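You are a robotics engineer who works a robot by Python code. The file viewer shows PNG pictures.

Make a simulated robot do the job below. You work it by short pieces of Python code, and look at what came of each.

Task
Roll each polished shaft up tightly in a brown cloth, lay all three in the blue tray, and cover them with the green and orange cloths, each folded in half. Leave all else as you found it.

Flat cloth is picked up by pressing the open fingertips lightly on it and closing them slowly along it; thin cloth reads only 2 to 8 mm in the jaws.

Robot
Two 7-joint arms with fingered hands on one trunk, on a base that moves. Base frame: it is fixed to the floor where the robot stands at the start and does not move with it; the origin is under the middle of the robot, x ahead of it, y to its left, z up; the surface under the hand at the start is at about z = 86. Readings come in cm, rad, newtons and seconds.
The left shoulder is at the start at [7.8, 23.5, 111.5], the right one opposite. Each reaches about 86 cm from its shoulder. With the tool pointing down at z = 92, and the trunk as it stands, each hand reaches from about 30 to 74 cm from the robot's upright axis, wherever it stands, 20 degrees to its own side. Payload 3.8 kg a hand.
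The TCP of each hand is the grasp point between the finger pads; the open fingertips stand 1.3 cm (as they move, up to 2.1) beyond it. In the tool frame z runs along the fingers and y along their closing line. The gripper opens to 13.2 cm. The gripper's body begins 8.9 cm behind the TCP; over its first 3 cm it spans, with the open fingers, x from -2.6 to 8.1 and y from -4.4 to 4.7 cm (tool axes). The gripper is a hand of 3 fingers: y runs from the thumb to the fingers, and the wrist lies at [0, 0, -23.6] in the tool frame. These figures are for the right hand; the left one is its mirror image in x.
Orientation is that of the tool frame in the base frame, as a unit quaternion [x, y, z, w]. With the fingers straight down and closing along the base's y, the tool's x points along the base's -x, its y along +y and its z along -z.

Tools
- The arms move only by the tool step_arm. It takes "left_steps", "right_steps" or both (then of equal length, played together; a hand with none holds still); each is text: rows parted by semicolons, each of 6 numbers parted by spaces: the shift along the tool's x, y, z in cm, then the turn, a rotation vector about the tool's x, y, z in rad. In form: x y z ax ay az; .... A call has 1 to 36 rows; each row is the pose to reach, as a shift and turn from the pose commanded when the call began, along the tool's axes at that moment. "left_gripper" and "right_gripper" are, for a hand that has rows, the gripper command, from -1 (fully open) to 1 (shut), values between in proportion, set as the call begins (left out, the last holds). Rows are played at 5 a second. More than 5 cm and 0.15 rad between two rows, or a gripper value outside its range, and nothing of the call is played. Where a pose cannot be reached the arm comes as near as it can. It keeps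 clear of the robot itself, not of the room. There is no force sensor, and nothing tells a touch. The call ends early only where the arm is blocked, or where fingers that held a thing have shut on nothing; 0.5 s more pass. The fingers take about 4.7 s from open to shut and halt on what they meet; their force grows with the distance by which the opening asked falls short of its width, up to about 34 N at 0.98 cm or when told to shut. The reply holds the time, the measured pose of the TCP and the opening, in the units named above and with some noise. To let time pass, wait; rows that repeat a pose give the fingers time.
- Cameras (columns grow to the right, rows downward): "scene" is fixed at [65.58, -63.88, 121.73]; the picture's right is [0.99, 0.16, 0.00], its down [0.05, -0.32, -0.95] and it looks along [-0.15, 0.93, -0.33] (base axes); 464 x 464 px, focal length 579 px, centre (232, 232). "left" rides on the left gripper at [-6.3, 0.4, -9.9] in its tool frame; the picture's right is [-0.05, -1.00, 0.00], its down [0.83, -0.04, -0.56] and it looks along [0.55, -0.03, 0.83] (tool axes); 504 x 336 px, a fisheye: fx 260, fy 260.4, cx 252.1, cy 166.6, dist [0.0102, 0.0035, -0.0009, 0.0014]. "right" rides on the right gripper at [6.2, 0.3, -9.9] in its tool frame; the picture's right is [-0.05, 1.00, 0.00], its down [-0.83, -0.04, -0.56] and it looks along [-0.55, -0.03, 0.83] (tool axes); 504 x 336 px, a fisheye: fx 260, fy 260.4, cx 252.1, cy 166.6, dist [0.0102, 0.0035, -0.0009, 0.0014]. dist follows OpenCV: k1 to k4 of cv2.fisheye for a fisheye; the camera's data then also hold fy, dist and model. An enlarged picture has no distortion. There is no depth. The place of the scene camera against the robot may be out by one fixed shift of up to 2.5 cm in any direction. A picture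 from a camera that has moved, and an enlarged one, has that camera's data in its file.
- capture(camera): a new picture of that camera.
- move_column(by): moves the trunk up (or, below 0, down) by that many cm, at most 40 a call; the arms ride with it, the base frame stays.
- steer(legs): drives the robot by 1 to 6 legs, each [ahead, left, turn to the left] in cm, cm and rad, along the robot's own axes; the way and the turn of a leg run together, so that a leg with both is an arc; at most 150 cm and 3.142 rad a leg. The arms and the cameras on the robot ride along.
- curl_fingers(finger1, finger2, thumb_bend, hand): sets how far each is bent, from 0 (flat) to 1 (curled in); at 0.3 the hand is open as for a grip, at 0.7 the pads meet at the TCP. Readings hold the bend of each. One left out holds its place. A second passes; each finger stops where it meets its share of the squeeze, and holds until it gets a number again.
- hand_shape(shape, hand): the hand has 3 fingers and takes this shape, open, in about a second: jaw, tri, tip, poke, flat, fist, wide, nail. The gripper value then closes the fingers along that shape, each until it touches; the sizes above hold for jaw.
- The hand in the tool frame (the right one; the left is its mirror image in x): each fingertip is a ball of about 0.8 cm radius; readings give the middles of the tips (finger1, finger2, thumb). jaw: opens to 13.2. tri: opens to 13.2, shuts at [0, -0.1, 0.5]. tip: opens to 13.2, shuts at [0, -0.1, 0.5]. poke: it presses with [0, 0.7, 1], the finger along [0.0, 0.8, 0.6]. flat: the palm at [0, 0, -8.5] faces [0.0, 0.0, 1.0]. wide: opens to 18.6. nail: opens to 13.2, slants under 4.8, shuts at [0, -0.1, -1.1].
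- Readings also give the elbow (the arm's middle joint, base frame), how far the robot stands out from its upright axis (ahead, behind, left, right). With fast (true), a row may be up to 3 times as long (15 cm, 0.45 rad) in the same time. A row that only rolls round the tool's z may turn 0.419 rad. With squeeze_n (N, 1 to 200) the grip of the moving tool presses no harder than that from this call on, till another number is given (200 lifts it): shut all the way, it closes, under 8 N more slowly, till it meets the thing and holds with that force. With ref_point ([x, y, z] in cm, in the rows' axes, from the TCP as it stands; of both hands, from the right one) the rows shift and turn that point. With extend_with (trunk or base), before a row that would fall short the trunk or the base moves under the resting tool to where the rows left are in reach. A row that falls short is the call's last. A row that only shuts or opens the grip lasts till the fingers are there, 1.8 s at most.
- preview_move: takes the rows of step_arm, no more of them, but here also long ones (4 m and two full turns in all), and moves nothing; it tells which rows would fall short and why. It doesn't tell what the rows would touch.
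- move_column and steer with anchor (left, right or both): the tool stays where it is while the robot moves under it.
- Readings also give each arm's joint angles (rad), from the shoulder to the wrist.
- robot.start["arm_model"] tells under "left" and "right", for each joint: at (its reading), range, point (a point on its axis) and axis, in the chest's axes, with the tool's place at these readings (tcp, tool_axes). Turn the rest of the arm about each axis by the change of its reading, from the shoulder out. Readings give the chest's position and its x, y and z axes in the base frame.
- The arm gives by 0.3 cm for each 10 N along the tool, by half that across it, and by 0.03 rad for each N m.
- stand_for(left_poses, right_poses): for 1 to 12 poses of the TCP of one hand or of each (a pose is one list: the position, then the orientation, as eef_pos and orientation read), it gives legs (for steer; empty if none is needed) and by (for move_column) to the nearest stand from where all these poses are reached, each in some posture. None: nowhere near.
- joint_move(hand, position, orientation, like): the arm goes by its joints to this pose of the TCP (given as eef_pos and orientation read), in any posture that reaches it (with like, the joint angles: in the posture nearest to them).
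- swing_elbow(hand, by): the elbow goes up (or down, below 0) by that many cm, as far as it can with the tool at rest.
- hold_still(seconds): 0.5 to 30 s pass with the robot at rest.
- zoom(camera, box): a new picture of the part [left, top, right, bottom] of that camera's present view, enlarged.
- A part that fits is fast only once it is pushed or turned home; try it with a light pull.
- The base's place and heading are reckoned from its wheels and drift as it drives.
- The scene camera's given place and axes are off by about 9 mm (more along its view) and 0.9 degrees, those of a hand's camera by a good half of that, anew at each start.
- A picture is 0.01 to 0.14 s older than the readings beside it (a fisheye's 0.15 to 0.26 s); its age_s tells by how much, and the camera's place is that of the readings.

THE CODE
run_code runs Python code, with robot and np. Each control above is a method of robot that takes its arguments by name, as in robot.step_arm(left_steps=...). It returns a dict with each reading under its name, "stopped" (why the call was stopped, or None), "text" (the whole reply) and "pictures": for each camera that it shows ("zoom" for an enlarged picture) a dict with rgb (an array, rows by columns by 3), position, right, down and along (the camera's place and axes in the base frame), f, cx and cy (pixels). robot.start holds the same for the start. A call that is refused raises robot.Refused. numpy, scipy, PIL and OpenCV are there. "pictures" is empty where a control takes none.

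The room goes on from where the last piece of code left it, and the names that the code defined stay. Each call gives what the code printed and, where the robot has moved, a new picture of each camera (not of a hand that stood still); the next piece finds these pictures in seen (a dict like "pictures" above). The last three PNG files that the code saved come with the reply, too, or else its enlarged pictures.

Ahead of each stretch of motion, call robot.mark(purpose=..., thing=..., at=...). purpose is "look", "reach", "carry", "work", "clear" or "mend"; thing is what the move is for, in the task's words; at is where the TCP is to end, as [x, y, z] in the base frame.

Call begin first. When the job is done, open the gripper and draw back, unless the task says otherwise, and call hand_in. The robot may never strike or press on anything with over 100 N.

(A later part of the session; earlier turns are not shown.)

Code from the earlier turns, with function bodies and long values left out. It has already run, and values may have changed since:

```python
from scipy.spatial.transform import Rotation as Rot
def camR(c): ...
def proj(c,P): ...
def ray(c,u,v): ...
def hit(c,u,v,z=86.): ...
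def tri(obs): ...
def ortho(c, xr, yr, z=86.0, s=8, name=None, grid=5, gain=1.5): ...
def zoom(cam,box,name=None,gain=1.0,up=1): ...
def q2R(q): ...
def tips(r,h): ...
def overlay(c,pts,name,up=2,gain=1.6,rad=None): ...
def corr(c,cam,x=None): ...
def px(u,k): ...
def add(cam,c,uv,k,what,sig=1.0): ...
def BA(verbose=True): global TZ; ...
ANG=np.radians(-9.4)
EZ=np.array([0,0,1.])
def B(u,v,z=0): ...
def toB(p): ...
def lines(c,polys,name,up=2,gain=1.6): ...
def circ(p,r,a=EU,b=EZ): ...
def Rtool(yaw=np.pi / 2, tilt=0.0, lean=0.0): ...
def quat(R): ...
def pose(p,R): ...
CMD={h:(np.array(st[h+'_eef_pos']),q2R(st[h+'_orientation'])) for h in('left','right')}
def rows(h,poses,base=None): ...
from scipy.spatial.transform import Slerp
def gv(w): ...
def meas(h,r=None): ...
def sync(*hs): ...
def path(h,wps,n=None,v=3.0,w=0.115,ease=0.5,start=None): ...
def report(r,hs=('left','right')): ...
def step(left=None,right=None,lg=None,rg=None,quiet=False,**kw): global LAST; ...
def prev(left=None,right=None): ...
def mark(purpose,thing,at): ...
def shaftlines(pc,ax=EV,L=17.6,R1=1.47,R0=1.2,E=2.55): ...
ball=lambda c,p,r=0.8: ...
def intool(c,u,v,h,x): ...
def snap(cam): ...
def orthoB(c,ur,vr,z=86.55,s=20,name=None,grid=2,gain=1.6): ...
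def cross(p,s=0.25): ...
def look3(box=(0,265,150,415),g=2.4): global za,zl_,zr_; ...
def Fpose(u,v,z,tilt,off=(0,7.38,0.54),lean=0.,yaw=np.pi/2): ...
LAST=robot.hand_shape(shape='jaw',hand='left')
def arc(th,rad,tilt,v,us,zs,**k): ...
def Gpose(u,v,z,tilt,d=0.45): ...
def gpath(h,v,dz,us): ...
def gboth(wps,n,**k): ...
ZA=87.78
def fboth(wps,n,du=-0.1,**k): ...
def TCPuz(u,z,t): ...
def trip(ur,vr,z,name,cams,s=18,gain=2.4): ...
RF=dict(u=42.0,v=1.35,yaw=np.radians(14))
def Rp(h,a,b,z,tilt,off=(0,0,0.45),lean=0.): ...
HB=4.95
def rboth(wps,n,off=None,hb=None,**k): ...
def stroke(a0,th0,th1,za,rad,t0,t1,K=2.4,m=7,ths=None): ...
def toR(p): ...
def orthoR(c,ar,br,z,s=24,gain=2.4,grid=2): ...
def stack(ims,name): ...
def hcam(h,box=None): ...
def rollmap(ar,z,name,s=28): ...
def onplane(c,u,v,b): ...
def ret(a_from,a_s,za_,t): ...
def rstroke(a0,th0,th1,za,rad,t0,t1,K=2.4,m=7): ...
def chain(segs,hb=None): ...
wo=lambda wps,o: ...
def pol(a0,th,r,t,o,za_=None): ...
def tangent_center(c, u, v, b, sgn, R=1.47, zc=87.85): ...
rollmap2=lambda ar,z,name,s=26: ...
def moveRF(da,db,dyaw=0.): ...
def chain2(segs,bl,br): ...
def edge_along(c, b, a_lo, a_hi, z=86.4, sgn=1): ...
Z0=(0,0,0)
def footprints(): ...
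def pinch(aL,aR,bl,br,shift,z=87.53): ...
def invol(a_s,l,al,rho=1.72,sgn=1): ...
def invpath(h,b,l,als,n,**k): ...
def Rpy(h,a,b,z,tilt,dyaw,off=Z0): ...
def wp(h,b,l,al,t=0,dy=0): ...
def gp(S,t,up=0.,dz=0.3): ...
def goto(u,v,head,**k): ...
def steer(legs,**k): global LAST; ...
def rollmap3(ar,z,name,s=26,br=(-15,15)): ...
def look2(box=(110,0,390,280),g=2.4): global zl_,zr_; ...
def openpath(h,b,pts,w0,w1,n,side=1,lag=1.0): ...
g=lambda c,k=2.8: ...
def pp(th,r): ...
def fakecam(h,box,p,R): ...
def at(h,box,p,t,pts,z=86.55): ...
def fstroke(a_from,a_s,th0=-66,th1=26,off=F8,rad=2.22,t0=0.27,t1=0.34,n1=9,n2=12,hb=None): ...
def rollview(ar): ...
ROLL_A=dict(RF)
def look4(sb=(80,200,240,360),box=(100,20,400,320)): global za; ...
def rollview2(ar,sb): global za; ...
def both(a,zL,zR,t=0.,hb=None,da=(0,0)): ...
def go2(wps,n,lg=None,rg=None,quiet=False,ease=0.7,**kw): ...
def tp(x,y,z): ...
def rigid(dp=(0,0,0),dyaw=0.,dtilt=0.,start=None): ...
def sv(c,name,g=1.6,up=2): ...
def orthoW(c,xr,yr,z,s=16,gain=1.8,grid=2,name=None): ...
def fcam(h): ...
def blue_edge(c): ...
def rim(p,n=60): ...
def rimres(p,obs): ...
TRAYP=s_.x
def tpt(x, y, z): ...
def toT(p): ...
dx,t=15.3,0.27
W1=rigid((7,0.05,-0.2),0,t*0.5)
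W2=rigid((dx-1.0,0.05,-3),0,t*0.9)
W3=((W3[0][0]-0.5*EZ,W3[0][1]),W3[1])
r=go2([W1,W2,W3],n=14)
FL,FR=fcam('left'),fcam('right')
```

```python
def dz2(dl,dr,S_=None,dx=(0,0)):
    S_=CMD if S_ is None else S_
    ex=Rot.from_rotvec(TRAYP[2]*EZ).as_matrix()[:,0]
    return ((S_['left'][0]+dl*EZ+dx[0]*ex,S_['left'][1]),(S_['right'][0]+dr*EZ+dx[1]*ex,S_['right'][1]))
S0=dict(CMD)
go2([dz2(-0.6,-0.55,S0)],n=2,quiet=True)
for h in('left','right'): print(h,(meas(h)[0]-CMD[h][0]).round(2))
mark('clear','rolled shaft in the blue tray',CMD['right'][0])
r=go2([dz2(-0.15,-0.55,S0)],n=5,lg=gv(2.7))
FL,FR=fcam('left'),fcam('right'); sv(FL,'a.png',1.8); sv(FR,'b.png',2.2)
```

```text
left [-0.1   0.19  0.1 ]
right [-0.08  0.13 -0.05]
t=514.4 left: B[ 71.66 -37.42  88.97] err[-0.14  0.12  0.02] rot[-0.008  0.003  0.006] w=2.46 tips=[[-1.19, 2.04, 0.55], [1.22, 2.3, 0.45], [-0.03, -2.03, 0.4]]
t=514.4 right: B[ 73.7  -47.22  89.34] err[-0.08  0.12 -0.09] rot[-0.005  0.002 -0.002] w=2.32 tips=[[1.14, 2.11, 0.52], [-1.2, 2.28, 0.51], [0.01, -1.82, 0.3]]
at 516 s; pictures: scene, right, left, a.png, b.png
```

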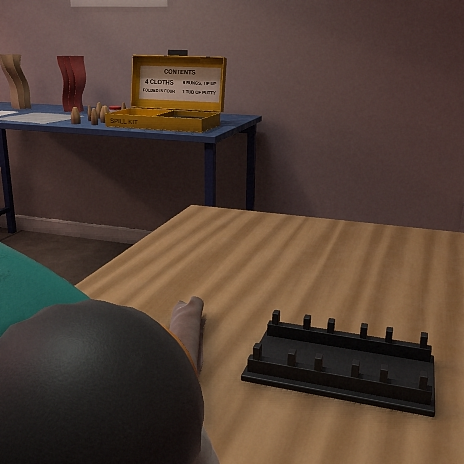

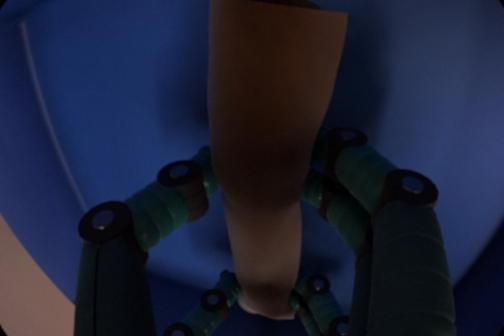

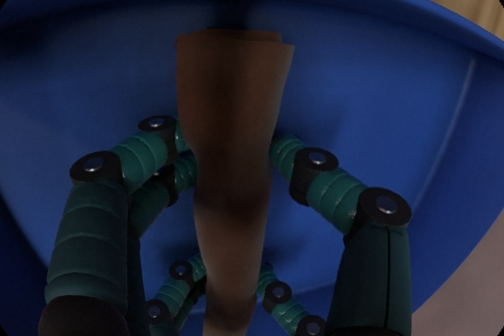

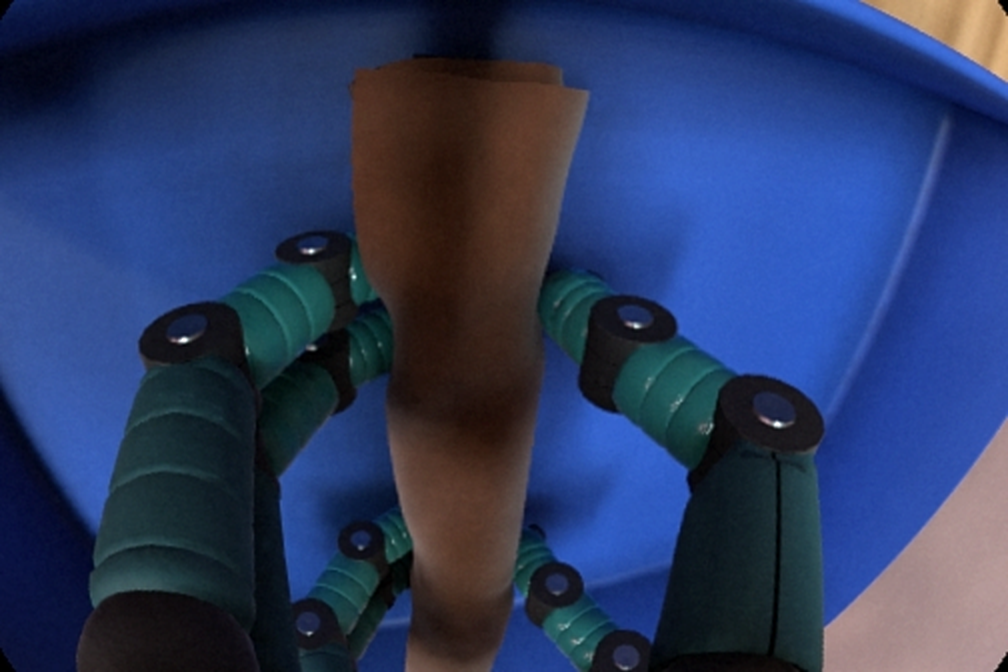

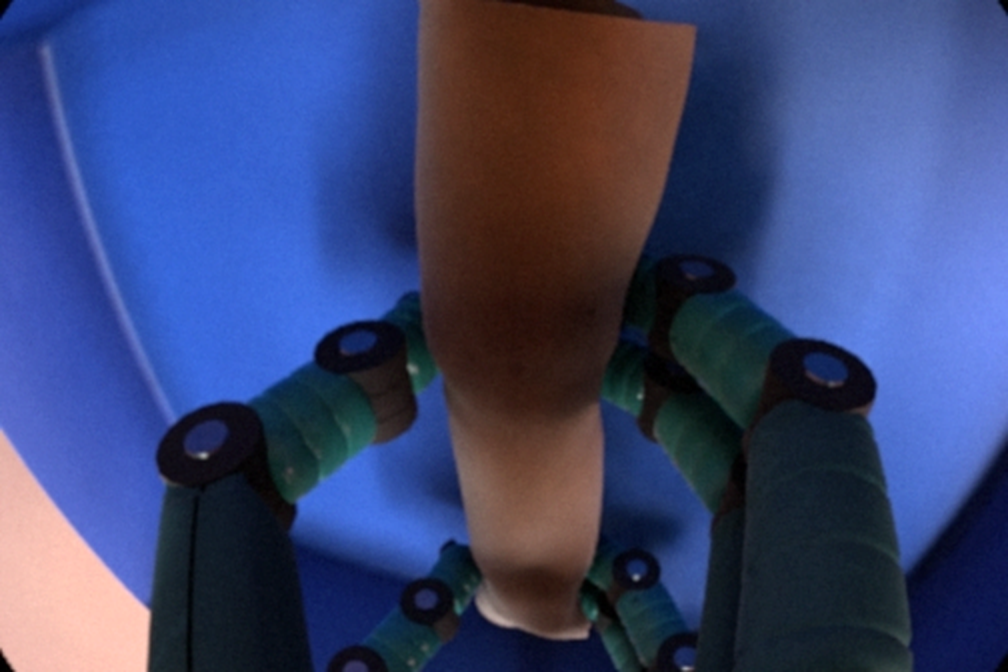

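```python
r=go2([dz2(0.2,-0.15,S0)],n=5,lg=gv(5.4),rg=gv(5.4),ease=0.2)
FL,FR=fcam('left'),fcam('right'); sv(FL,'a.png',1.8); sv(FR,'b.png',2.2)
```

```text
t=522.3 left: B[ 71.7  -37.51  89.37] err[-0.1   0.02  0.07] rot[-0.008  0.003  0.006] w=5.25 tips=[[-1.24, 3.46, 0.52], [1.19, 3.47, 0.5], [0.06, -3.56, 0.39]]
t=522.3 right: B[ 73.63 -47.2   89.9 ] err[-0.16  0.14  0.07] rot[-0.003 -0.001  0.001] w=5.48 tips=[[1.15, 3.5, 0.49], [-1.2, 3.44, 0.49], [0.01, -3.59, 0.4]]
at 522 s; pictures: scene, right, left, a.png, b.png
```

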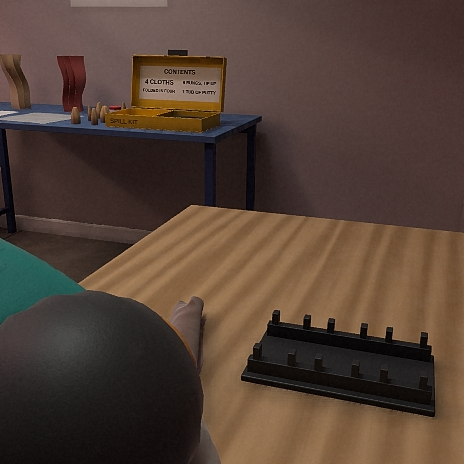

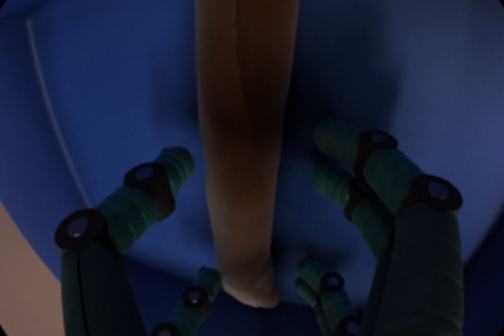

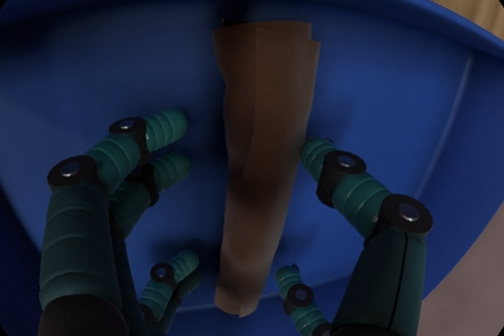

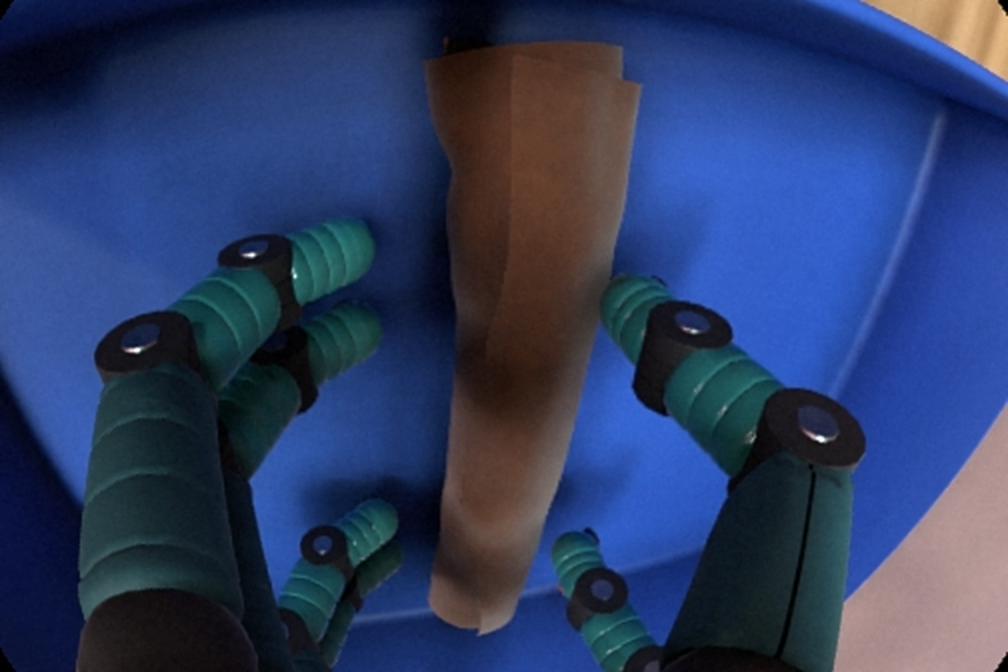

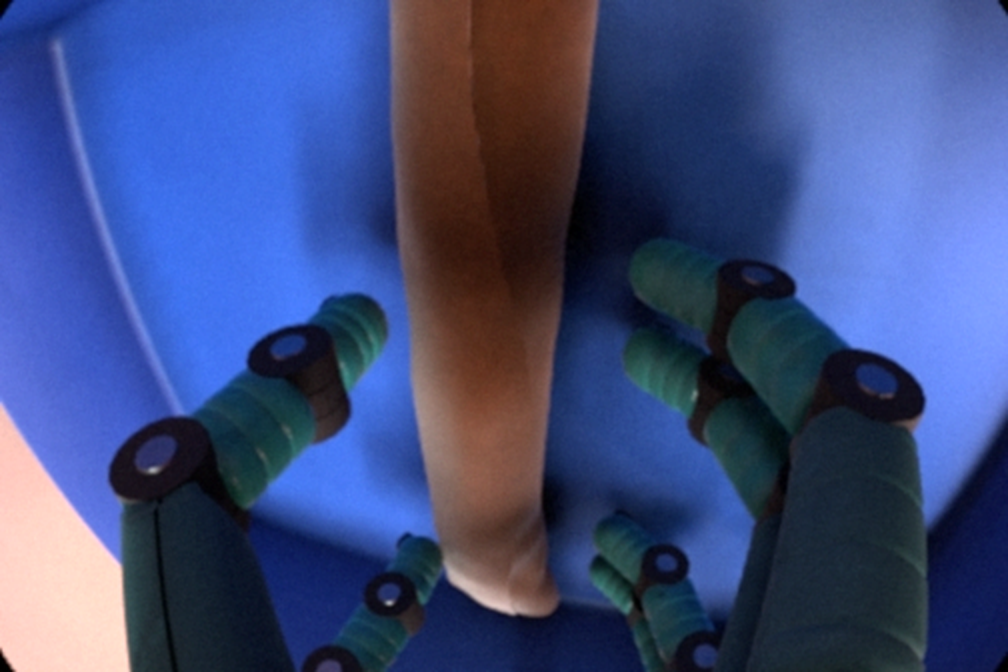

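```python
RF.update(ROLL_A); RF['v']+=0.6
U1=dz2(2.6,2.3,S0,dx=(0.55,0.1))
U2=rigid((-2.0,0.5,7.5),0,-0.08,start=dict(left=U1[0],right=U1[1]))
A1=both(2.0,99.5,99.5,0.05); A2=both(0,93.0,93.0,0.)
mid=tuple(((U2[i][0]*0.5+A1[i][0]*0.5)+1.0*EZ,Slerp([0,1],Rot.from_matrix([U2[i][1],A1[i][1]]))(0.5).as_matrix()) for i in(0,1))
WP=[U1,U2,mid,A1,A2]
PL=path('left',[w[0] for w in WP],n=22,ease=0.5); PR=path('right',[w[1] for w in WP],n=22,ease=0.5)
prev(PL,PR)
for p,q in zip(PL,PR): print(toT(p[0]).round(1),toT(q[0]).round(1))
G=both(0,87.7,87.85); prev([G[0]],[G[1]])
```

```text
left hand would fall short: row 3, 4, 5, 6 (row 3: the arm is stretched; short by 0.9 cm and 0.017 rad; another posture of the arm reaches the last pose; with extend_with the robot looks for a place from which the rows are in reach)
right hand would fall short: row 16, 17 (row 16: the arm is stretched; short by 1.2 cm and 0.0 rad; no clear posture reaches the last pose from here; it does with the base 0.0 cm ahead and 10.0 to the left and the trunk moved by -15.0; with extend_with the robot looks for a place from which the rows are in reach)
[17.1  6.5 90.4] [16.7 -3.5 91. ]
[17.2  6.5 91.8] [16.7 -3.5 92.4]
[17.1  6.6 93.7] [16.5 -3.4 94.2]
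[16.7  6.7 95.9] [16.1 -3.3 96.5]
[16.   6.9 98.1] [15.5 -3.1 98.6]
[15.2  7.2 99.2] [14.7 -2.9 99.8]
[14.2  7.9 99.5] [ 13.8  -2.1 100. ]
[12.9  9.6 99.8] [ 12.5  -0.4 100.3]
[ 11.4  11.9 100. ] [ 11.1   1.8 100.4]
[  9.7  14.5 100.1] [  9.5   4.5 100.6]
[  8.   17.  100.2] [  7.9   7.1 100.6]
[  6.4  19.3 100.2] [  6.4   9.3 100.6]
[  4.8  21.8 100.2] [  4.8  11.9 100.6]
[  3.2  24.4 100.1] [  3.3  14.5 100.4]
[ 1.7 26.8 99.9] [  1.8  17.  100.2]
[ 0.3 28.7 99.7] [  0.6  18.8 100. ]
[-0.8 29.7 99.4] [-0.5 19.8 99.7]
[-1.6 30.  99.1] [-1.3 20.1 99.3]
[-2.3 30.  97.8] [-1.9 20.1 98. ]
[-2.8 30.  96. ] [-2.4 20.1 96.2]
[-3.1 30.  94.2] [-2.8 20.  94.5]
[-3.4 29.9 92.7] [-3. 20. 93.]
every row is in reach
at 522 s; pictures: scene
```

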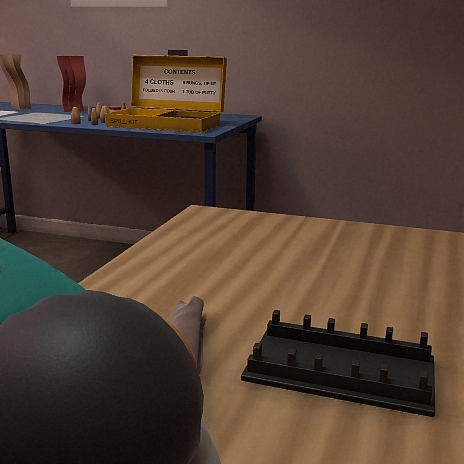

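```python
U1=dz2(2.4,2.1,S0,dx=(0.35,-0.1))
U2=rigid((-3.2,0.5,7.5),0,0.0,start=dict(left=U1[0],right=U1[1]))
A1=both(0.5,99.2,99.2,0.14); A2=both(0,93.0,93.0,0.04)
mid=tuple(((U2[i][0]*0.5+A1[i][0]*0.5)+0.8*EZ,Slerp([0,1],Rot.from_matrix([U2[i][1],A1[i][1]]))(0.5).as_matrix()) for i in(0,1))
WP=[U1,U2,mid,A1,A2]
PL=path('left',[w[0] for w in WP],n=22,ease=0.5); PR=path('right',[w[1] for w in WP],n=22,ease=0.5)
t_=prev(PL,PR)
if 'every row is in reach' in t_:
    mark('clear','rolled shaft in the blue tray',U2[1][0]); step(PL[:6],PR[:6],quiet=True)
    CL1,CR1=fcam('left'),fcam('right')
    mark('reach','second rolled shaft',A2[1][0]); step(PL[6:],PR[6:],lg=gv(7.0),rg=gv(7.0))
    stack([orthoW(c,(54,74),(-72,-38),89.3,s=26,gain=2.4) for c in(CL1,CR1)],'a.png')
    FL,FR=fcam('left'),fcam('right')
    stack([orthoR(c,(-7,7),(-15,15),ZA+0.3,s=30,gain=2.0) for c in(FL,FR)],'b.png')
```

```text
every row is in reach
t=527.7 left: B[ 47.14 -18.81  92.73] err[-0.2   0.05 -0.02] rot[-0.004 -0.003 -0.002] w=6.94 tips=[[-1.19, 4.26, 0.52], [1.23, 4.32, 0.5], [0.02, -4.35, 0.32]]
t=527.7 right: B[ 49.59 -28.35  93.07] err[-0.15  0.14  0.07] rot[-0.003 -0.004 -0.002] w=6.95 tips=[[1.16, 4.41, 0.56], [-1.2, 4.29, 0.48], [0.03, -4.41, 0.38]]
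at 528 s; pictures: scene, right, left, a.png, b.png
```

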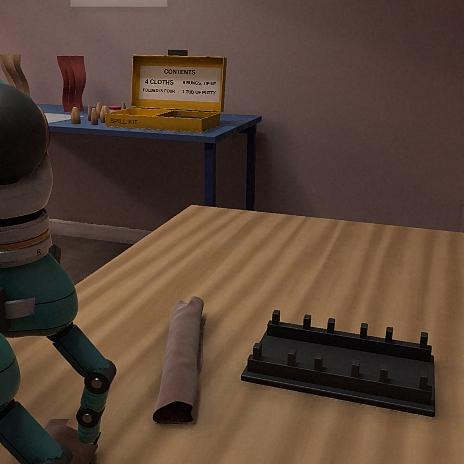

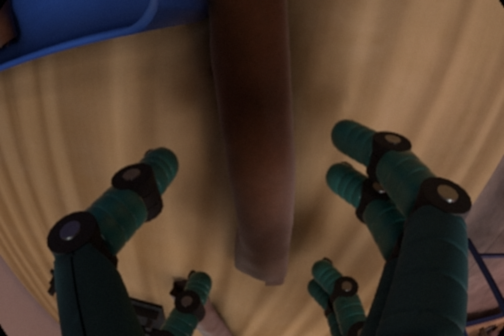

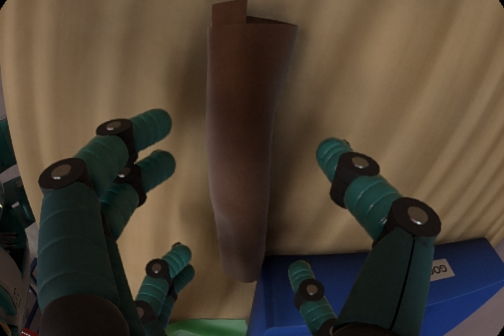

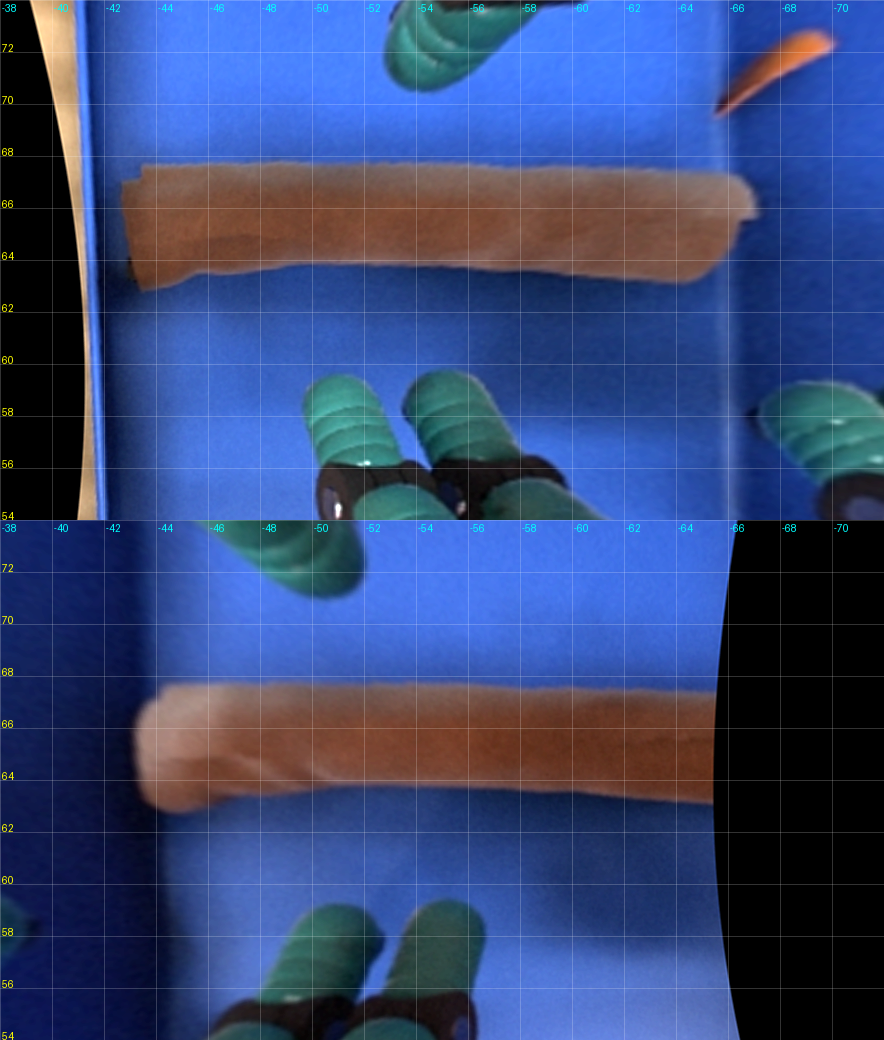

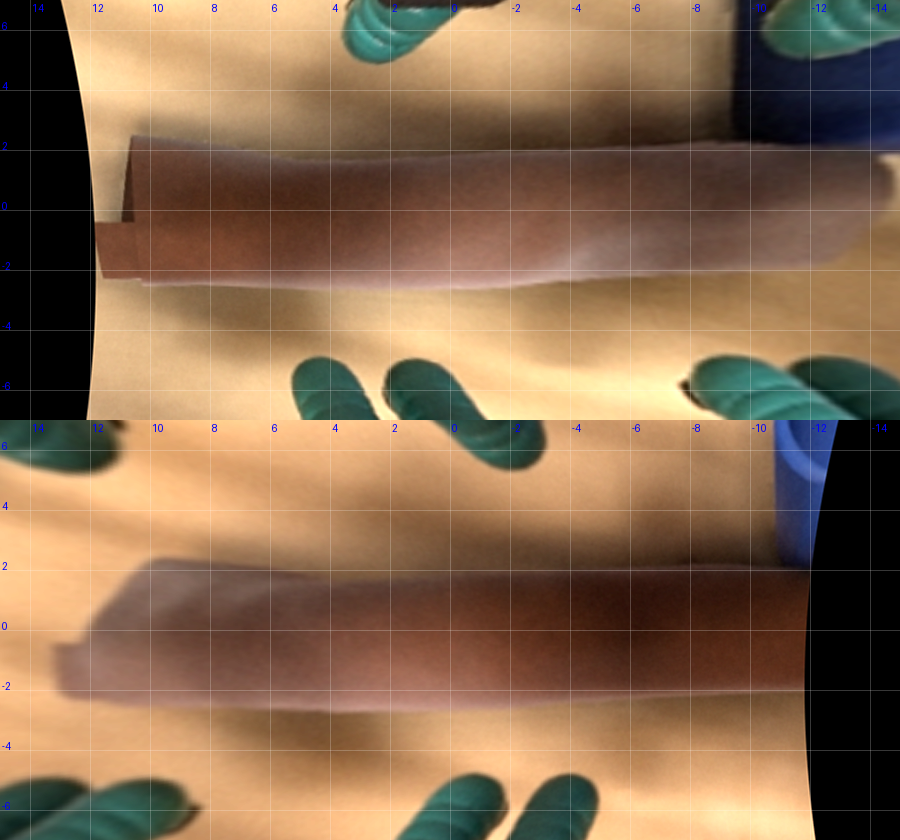

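```python
ROLL_C_T=toT([65.7,-54.5,89.1]); print(ROLL_C_T)
zoom('left',(400,220,504,324),'c.png',2.0)
moveRF(-0.2,-0.6,0.03)
G1=both(0,89.5,89.6); G=both(0,87.62,87.9)
t_=prev(path('left',[G1[0],G[0]],n=6),path('right',[G1[1],G[1]],n=6))
if 'every row is in reach' in t_:
    mark('reach','second rolled shaft',G[1][0])
    go2([G1,G],n=6)
    r=go2([G],n=10,lg=gv(2.2),rg=gv(2.2),squeeze_n=25)
    FL,FR=fcam('left'),fcam('right'); sv(FL,'a.png',1.8); sv(FR,'b.png',2.2)
```

```text
[17.41421446  0.76644683 89.1       ]
every row is in reach
t=529.4 left: B[ 46.98 -19.51  87.36] err[-0.16  0.02 -0.01] rot[-0.006 -0.003 -0.003] w=6.94 tips=[[-1.19, 4.26, 0.52], [1.23, 4.32, 0.5], [0.02, -4.35, 0.32]]
t=529.4 right: B[ 49.7  -29.01  87.97] err[-0.13  0.07  0.07] rot[ 0.    -0.003  0.002] w=6.95 tips=[[1.16, 4.41, 0.56], [-1.2, 4.29, 0.48], [0.03, -4.41, 0.38]]
t=533.4 left: B[ 46.98 -19.5   87.35] err[-0.16  0.03 -0.02] rot[-0.006 -0.003 -0.003] w=2.32 tips=[[-1.24, 1.99, 0.49], [1.23, 2.0, 0.52], [-0.02, -1.95, 0.4]]
t=533.4 right: B[ 49.69 -28.98  87.92] err[-0.13  0.1   0.02] rot[-0.001 -0.001  0.002] w=2.51 tips=[[1.23, 1.93, 0.51], [-1.18, 2.19, 0.55], [0.02, -1.95, 0.34]]
at 533 s; pictures: scene, right, left, c.png, a.png, b.png
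```

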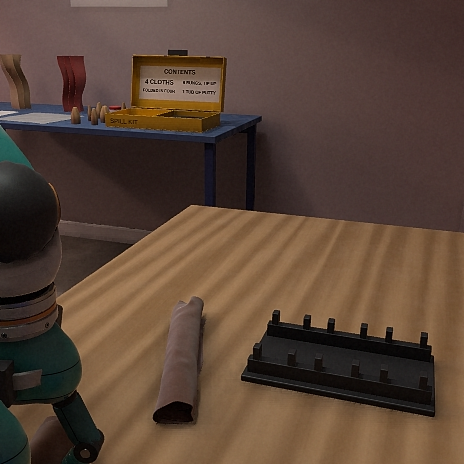

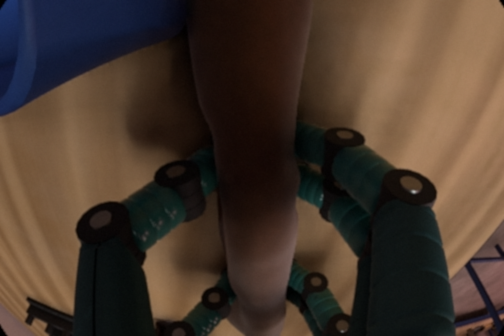

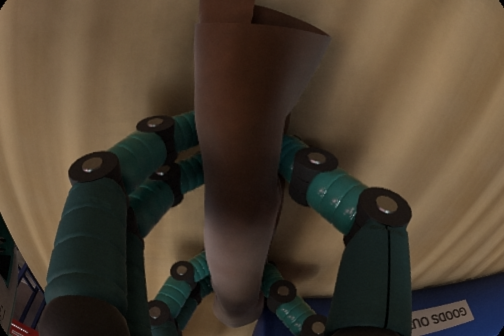

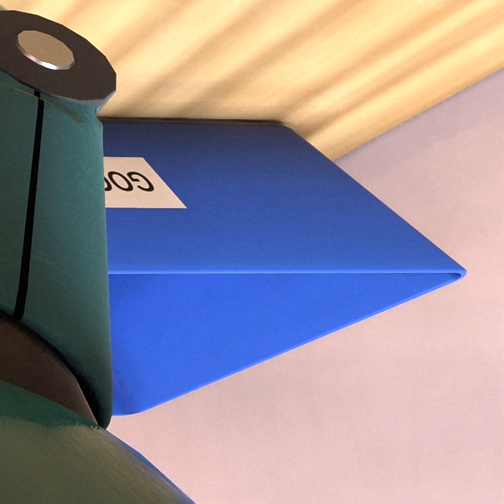

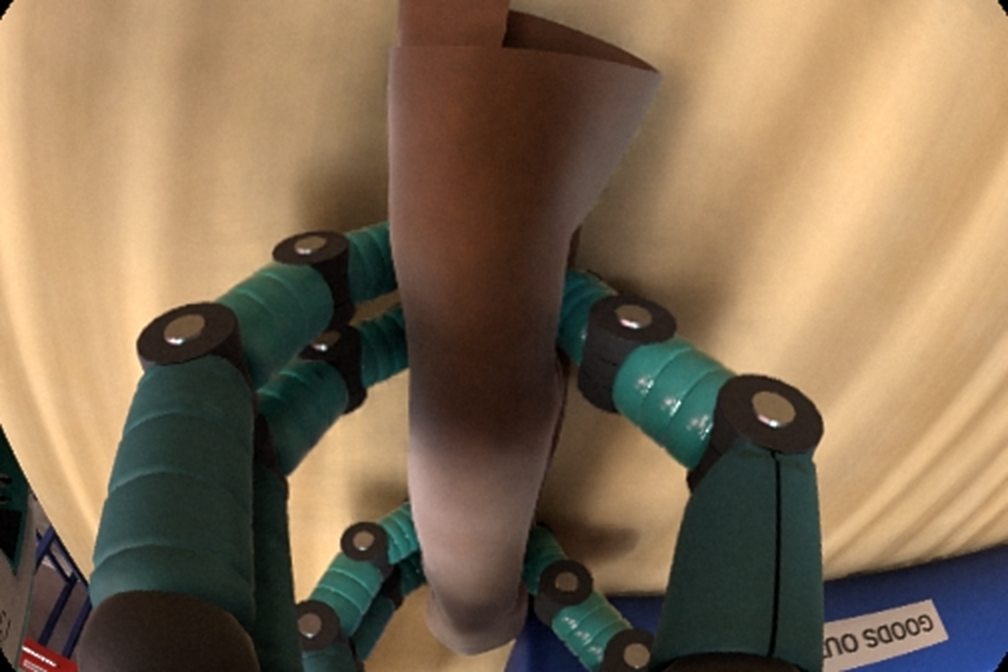

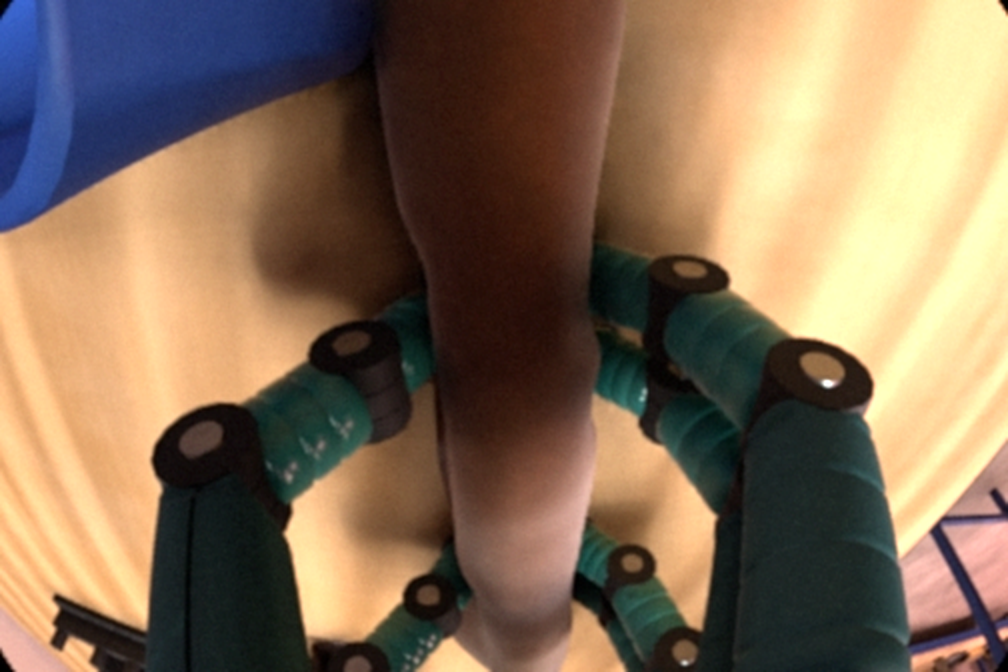

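```python
p0,R0_=meas('right')
def intool(u,v,xp):
    o=R0_.T@(np.array(FR['position'])-p0); d=R0_.T@ray(FR,u,v); return (o+d*(xp-o[0])/d[0]).round(2)
for w,pts in((2.5,[(176,171.5),(99,219),(344,135),(411,185)]),(5.4,[(143.5,173.5),(77.5,227.5),(378.5,137),(438,190)]),(6.95,[(130,174),(69,231),(391,138),(446,193)])):
    print(w,[intool(u,v,xp)[1:].tolist() for (u,v),xp in zip(pts,(1.0,1.1,2.15,2.25))])
print(intool(155,219,1.1)-intool(99,219,1.1))
```

```text
2.5 [[-2.73, -1.61], [-4.71, -4.34], [3.48, -1.32], [4.53, -4.48]]
5.4 [[-4.07, -1.68], [-5.38, -4.78], [4.79, -1.49], [5.31, -4.78]]
6.95 [[-4.67, -1.69], [-5.64, -4.97], [5.29, -1.57], [5.51, -4.93]]
[0.   2.01 0.1 ]
at 533 s; pictures: none, as the robot has not moved
```

```python
def trayRF(y=0.):
    q=toB(tpt(0,y,0)); RF.update(u=float(q[0]),v=float(q[1]),yaw=float(TRAYP[2]-ANG))
L1=both(-1.0,90.3,90.55,0.02); L2=both(-2.2,95.0,95.2,0.05)
trayRF(-0.1)
def bothT(x,y,z,t,dz=0.0,hb=None):
    hb=HB if hb is None else hb
    return Rp('left',x,y+hb,z+dz,t,Z0),Rp('right',x,y-hb,z,t,Z0)
WP=[L1,L2,bothT(-5.0,16,99.5,0.08,-0.2),bothT(-1.5,5,100.8,0.1,-0.2),bothT(6.5,0.3,100.4,0.14,-0.2),bothT(12.2,0,97.0,0.2,-0.2),bothT(12.8,0,93.0,0.2,-0.2)]
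PL=path('left',[w[0] for w in WP],n=28,ease=0.6); PR=path('right',[w[1] for w in WP],n=28,ease=0.6)
t_=prev(PL,PR)
for p,q in list(zip(PL,PR))[::2]: print(toT(p[0]).round(1),toT(q[0]).round(1))
if 'every row is in reach' in t_:
    mark('carry','second rolled shaft into the blue tray',bothT(11.2,0,89.1,0.2)[1][0])
    step(PL,PR)
    FL,FR=fcam('left'),fcam('right'); sv(FL,'a.png',1.8); sv(FR,'b.png',2.2)
```

```text
every row is in reach
[-4.  29.3 88.1] [-3.4 19.4 88.6]
[-4.7 29.2 90.2] [-4.1 19.3 90.7]
[-5.6 29.2 93.3] [-5.  19.3 93.8]
[-5.9 28.6 95.8] [-5.2 18.7 96.3]
[-5.6 25.  97.9] [-5.2 15.  98.4]
[-5.  20.4 99.1] [-5.  10.4 99.6]
[-4.1 15.8 99.9] [ -4.1   5.8 100.3]
[ -2.5  11.4 100.3] [ -2.4   1.5 100.7]
[ -0.1   8.3 100.3] [  0.   -1.6 100.8]
[  3.9   5.8 100.1] [  4.   -4.1 100.6]
[ 7.6  5.1 99.7] [  7.7  -4.8 100.1]
[11.1  4.9 97.9] [11.2 -5.  98.3]
[12.3  4.9 95.7] [12.4 -5.1 96.2]
[12.7  4.9 93.5] [12.8 -5.1 93.9]
t=540.1 left: B[ 68.15 -39.93  92.61] err[-0.11  0.08  0.06] rot[-0.     0.    -0.001] w=2.12 tips=[[-1.27, 1.9, 0.49], [1.2, 1.87, 0.52], [-0.02, -1.95, 0.4]]
t=540.1 right: B[ 70.3  -49.63  93.09] err[-0.12  0.05  0.09] rot[ 0.004  0.002 -0.002] w=2.15 tips=[[1.23, 1.93, 0.51], [-1.22, 1.88, 0.49], [-0.03, -1.97, 0.4]]
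at 540 s; pictures: scene, right, left, a.png, b.png
```

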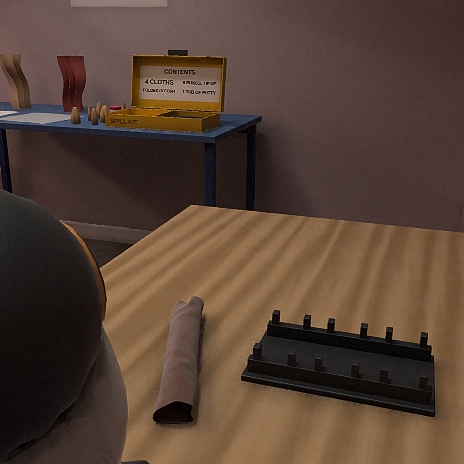

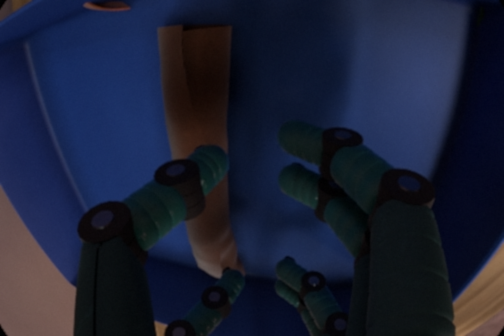

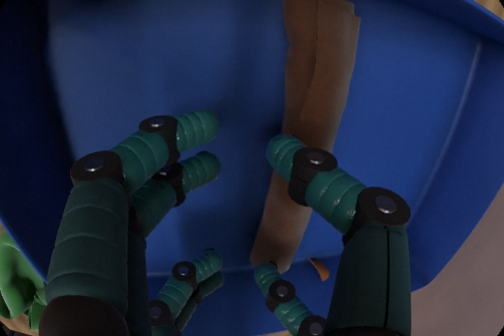

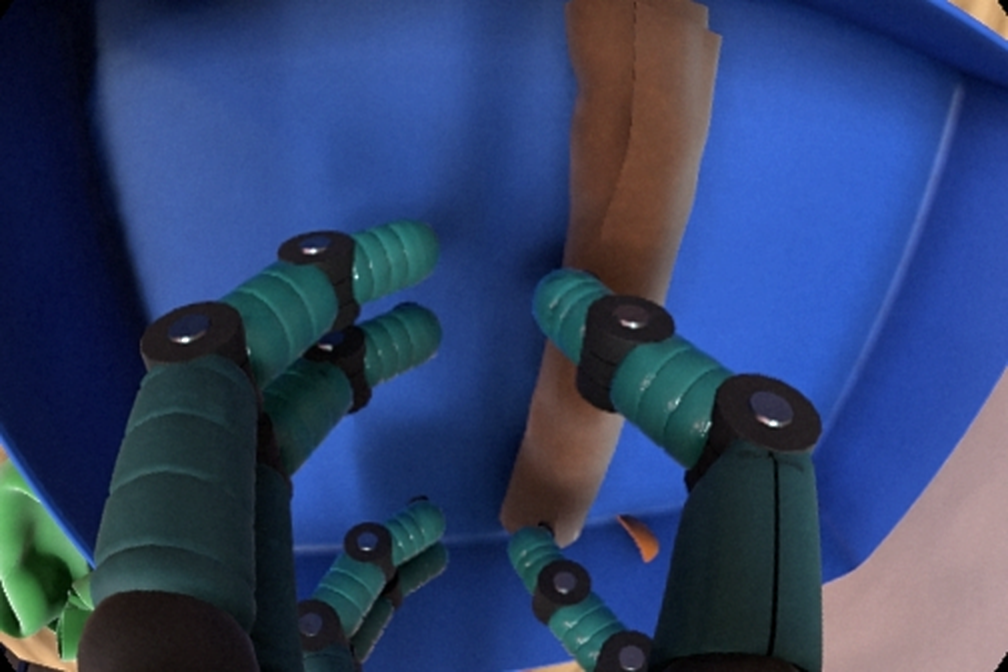

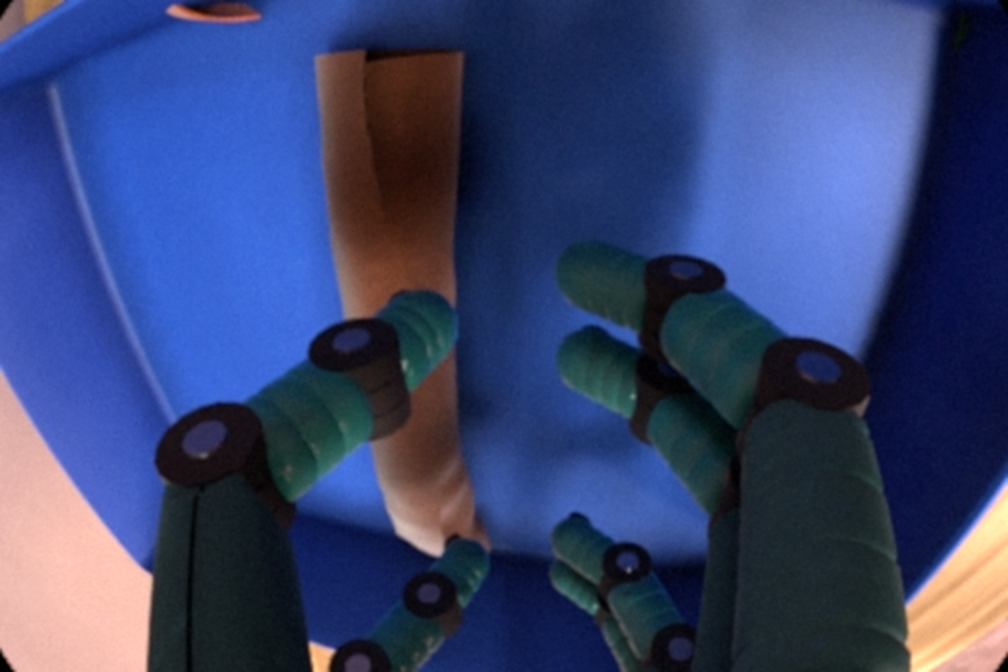

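```python
zoom('scene',(40,344,160,464),'a.png',3.0,1.5)
zoom('right',(336,168,504,336),'b.png',2.5,1.5)
zoom('left',(0,168,168,336),'c.png',2.5,1.5)
print(LAST['text'])
```

```text
t: 540.1
left_eef_pos: [60.71, -50.52, 92.61]
left_orientation: [0.719, -0.687, 0.069, -0.072]
left_grip_width: 2.12
left_shape: jaw
left_bend: [0.63, 0.63, 0.64]
left_fingertips: [[-1.27, 1.9, 0.49], [1.2, 1.87, 0.52], [-0.02, -1.95, 0.4]]
left_joint angles: [2.115, 0.436, -1.578, 0.717, -1.4, 1.37, 0.733]
left_elbow: [30.89, -34.52, 116.4]
right_eef_pos: [61.25, -60.45, 93.09]
right_orientation: [0.719, -0.688, 0.067, -0.073]
right_grip_width: 2.15
right_shape: jaw
right_bend: [0.64, 0.63, 0.64]
right_fingertips: [[1.23, 1.93, 0.51], [-1.22, 1.88, 0.49], [-0.03, -1.97, 0.4]]
right_joint angles: [1.946, 0.553, -1.171, 0.862, 1.384, -1.531, -2.423]
right_elbow: [33.22, -79.09, 113.1]
left joints allow a turn about the tool's z of: [3.665, -2.269]
right joints allow a turn about the tool's z of: [5.585, -0.524]
trunk travel left (down, up): [-40.6, 7.6]
robot x, y, heading: [-7.71, -55.61, 0.036]
stands out: [74.0, 28.0, 30.0, 32.0]
chest position: [-4.71, -55.77, 110.81]
chest axes: [[0.9203, 0.0376, -0.3894], [-0.0408, 0.9992, 0.0], [0.3891, 0.0159, 0.9211]]
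at 540 s; pictures: a.png, b.png, c.png
```

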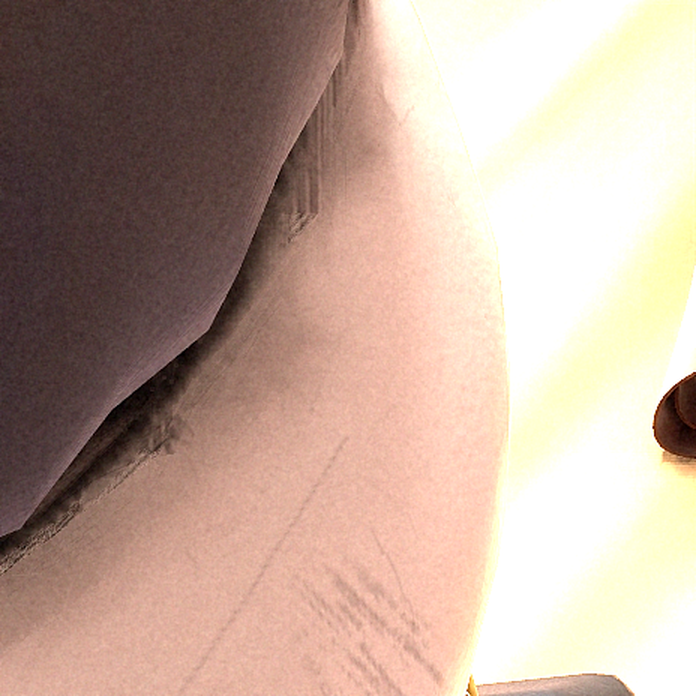

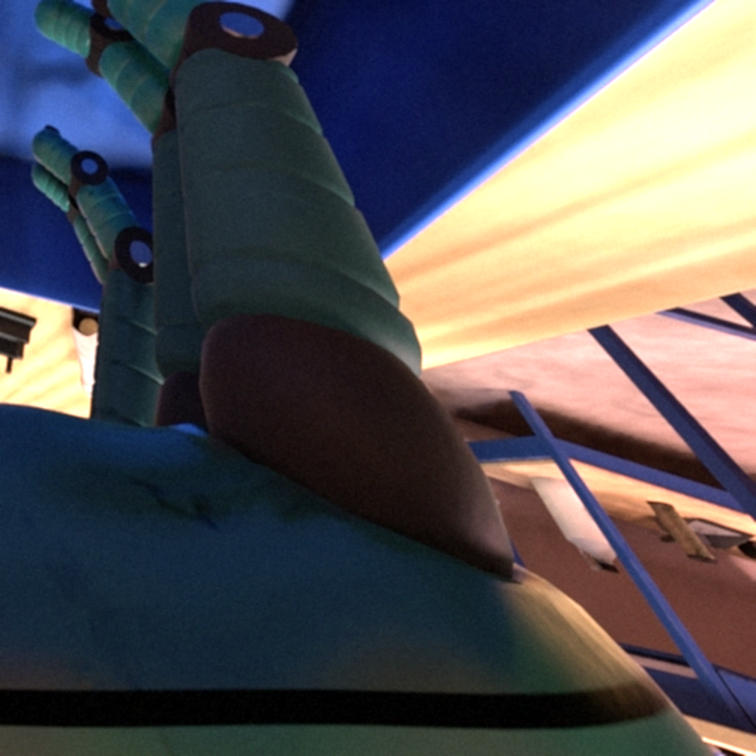

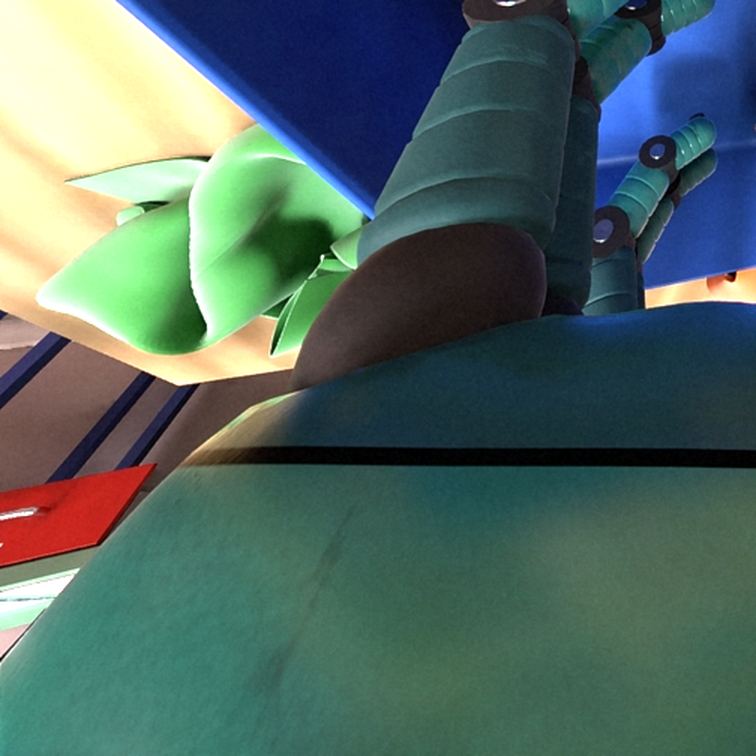

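```python
WP=[bothT(11.5,0.5,99.5,0.2,-0.2),bothT(3,8,103,0.12,-0.2),bothT(-5,18,103,0.1,-0.2)]
PL=path('left',[w[0] for w in WP],n=14,ease=0.6); PR=path('right',[w[1] for w in WP],n=14,ease=0.6)
t_=prev(PL,PR)
if 'every row is in reach' in t_:
    mark('mend','second rolled shaft, which slipped from the hands',WP[-1][1][0])
    step(PL,PR,lg=gv(7.0),rg=gv(7.0))
    FL,FR=fcam('left'),fcam('right'); sv(FL,'a.png',1.6); sv(FR,'b.png',1.6)
```

```text
every row is in reach
t=543.3 left: B[ 46.88 -26.03 102.51] err[-0.21  0.08 -0.04] rot[-0.004 -0.003  0.002] w=6.96 tips=[[-1.18, 4.28, 0.52], [1.21, 4.27, 0.6], [-0.02, -4.37, 0.42]]
t=543.3 right: B[ 49.02 -35.69 103.06] err[-0.24  0.1   0.06] rot[-0.002  0.001 -0.001] w=6.98 tips=[[1.26, 4.37, 0.48], [-1.18, 4.26, 0.44], [0.02, -4.44, 0.32]]
at 543 s; pictures: scene, right, left, a.png, b.png
```

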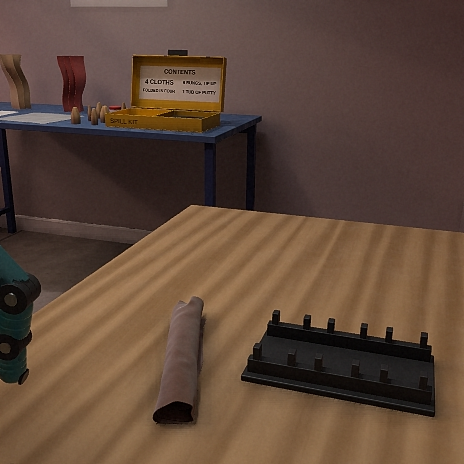

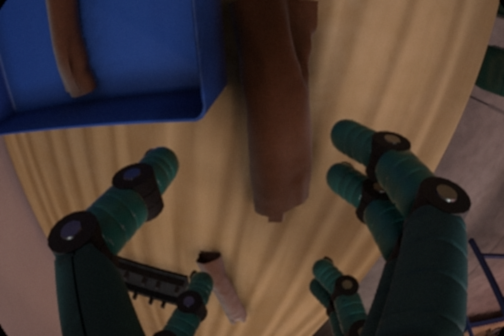

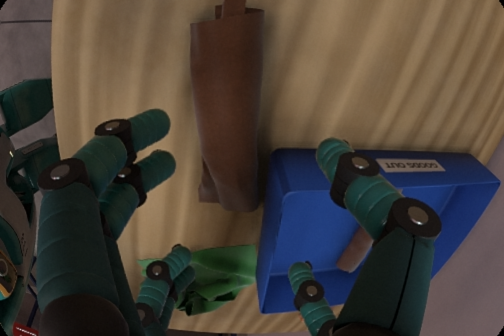

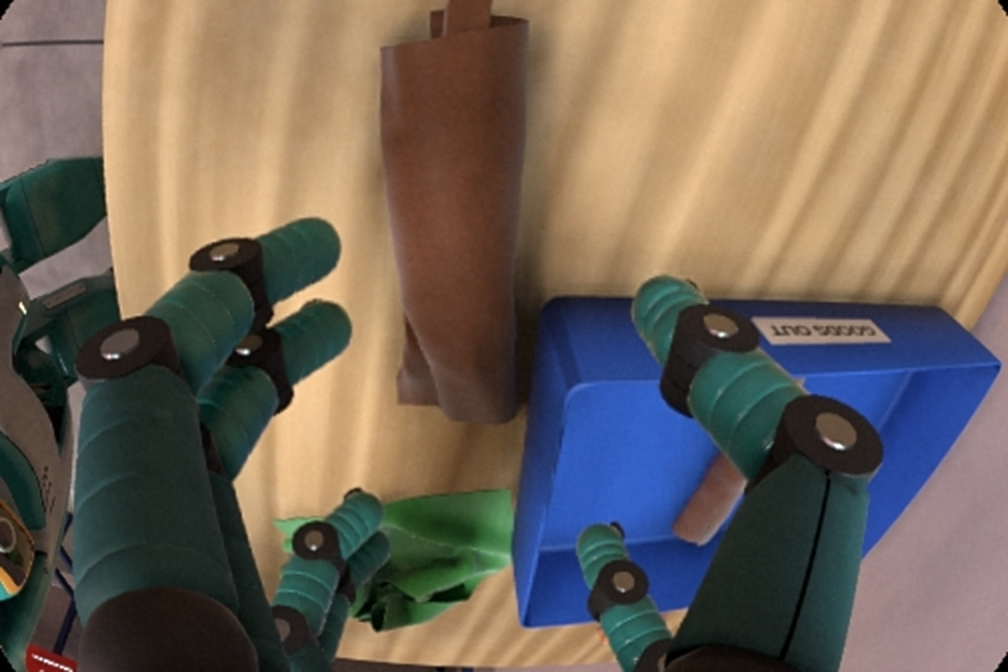

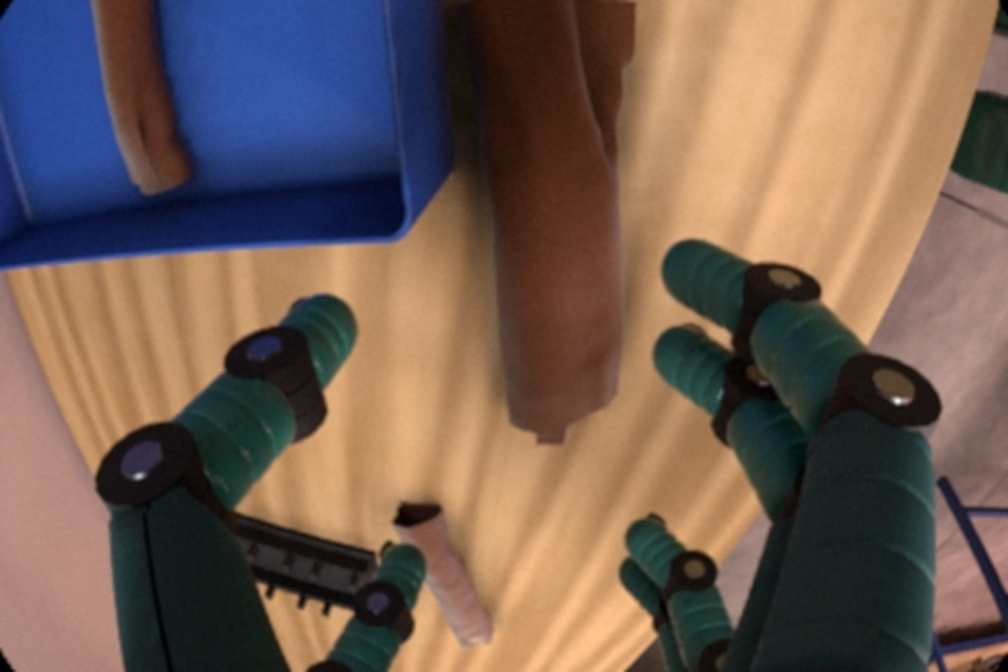

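```python
trayRF(0)
cl=hcam('left',(120,0,350,230)); cr=hcam('right',(170,0,400,230))
stack([orthoR(c,(-14,2),(2,36),ZA+0.3,s=28,gain=2.2) for c in(cl,cr)],'a.png')
zoom('left',(180,0,280,100),'b.png',2.4,1.5)
zoom('right',(230,0,340,110),'c.png',3.0,1.5)
print(cl['position'],toT(cl['position']),toT(cr['position']))
```

```text
[ 40.63695782 -27.05465178 112.79177175] [ -6.36064374  29.33494941 112.79177175] [ -6.62412281   6.88434756 112.38846126]
at 543 s; pictures: a.png, b.png, c.png
```

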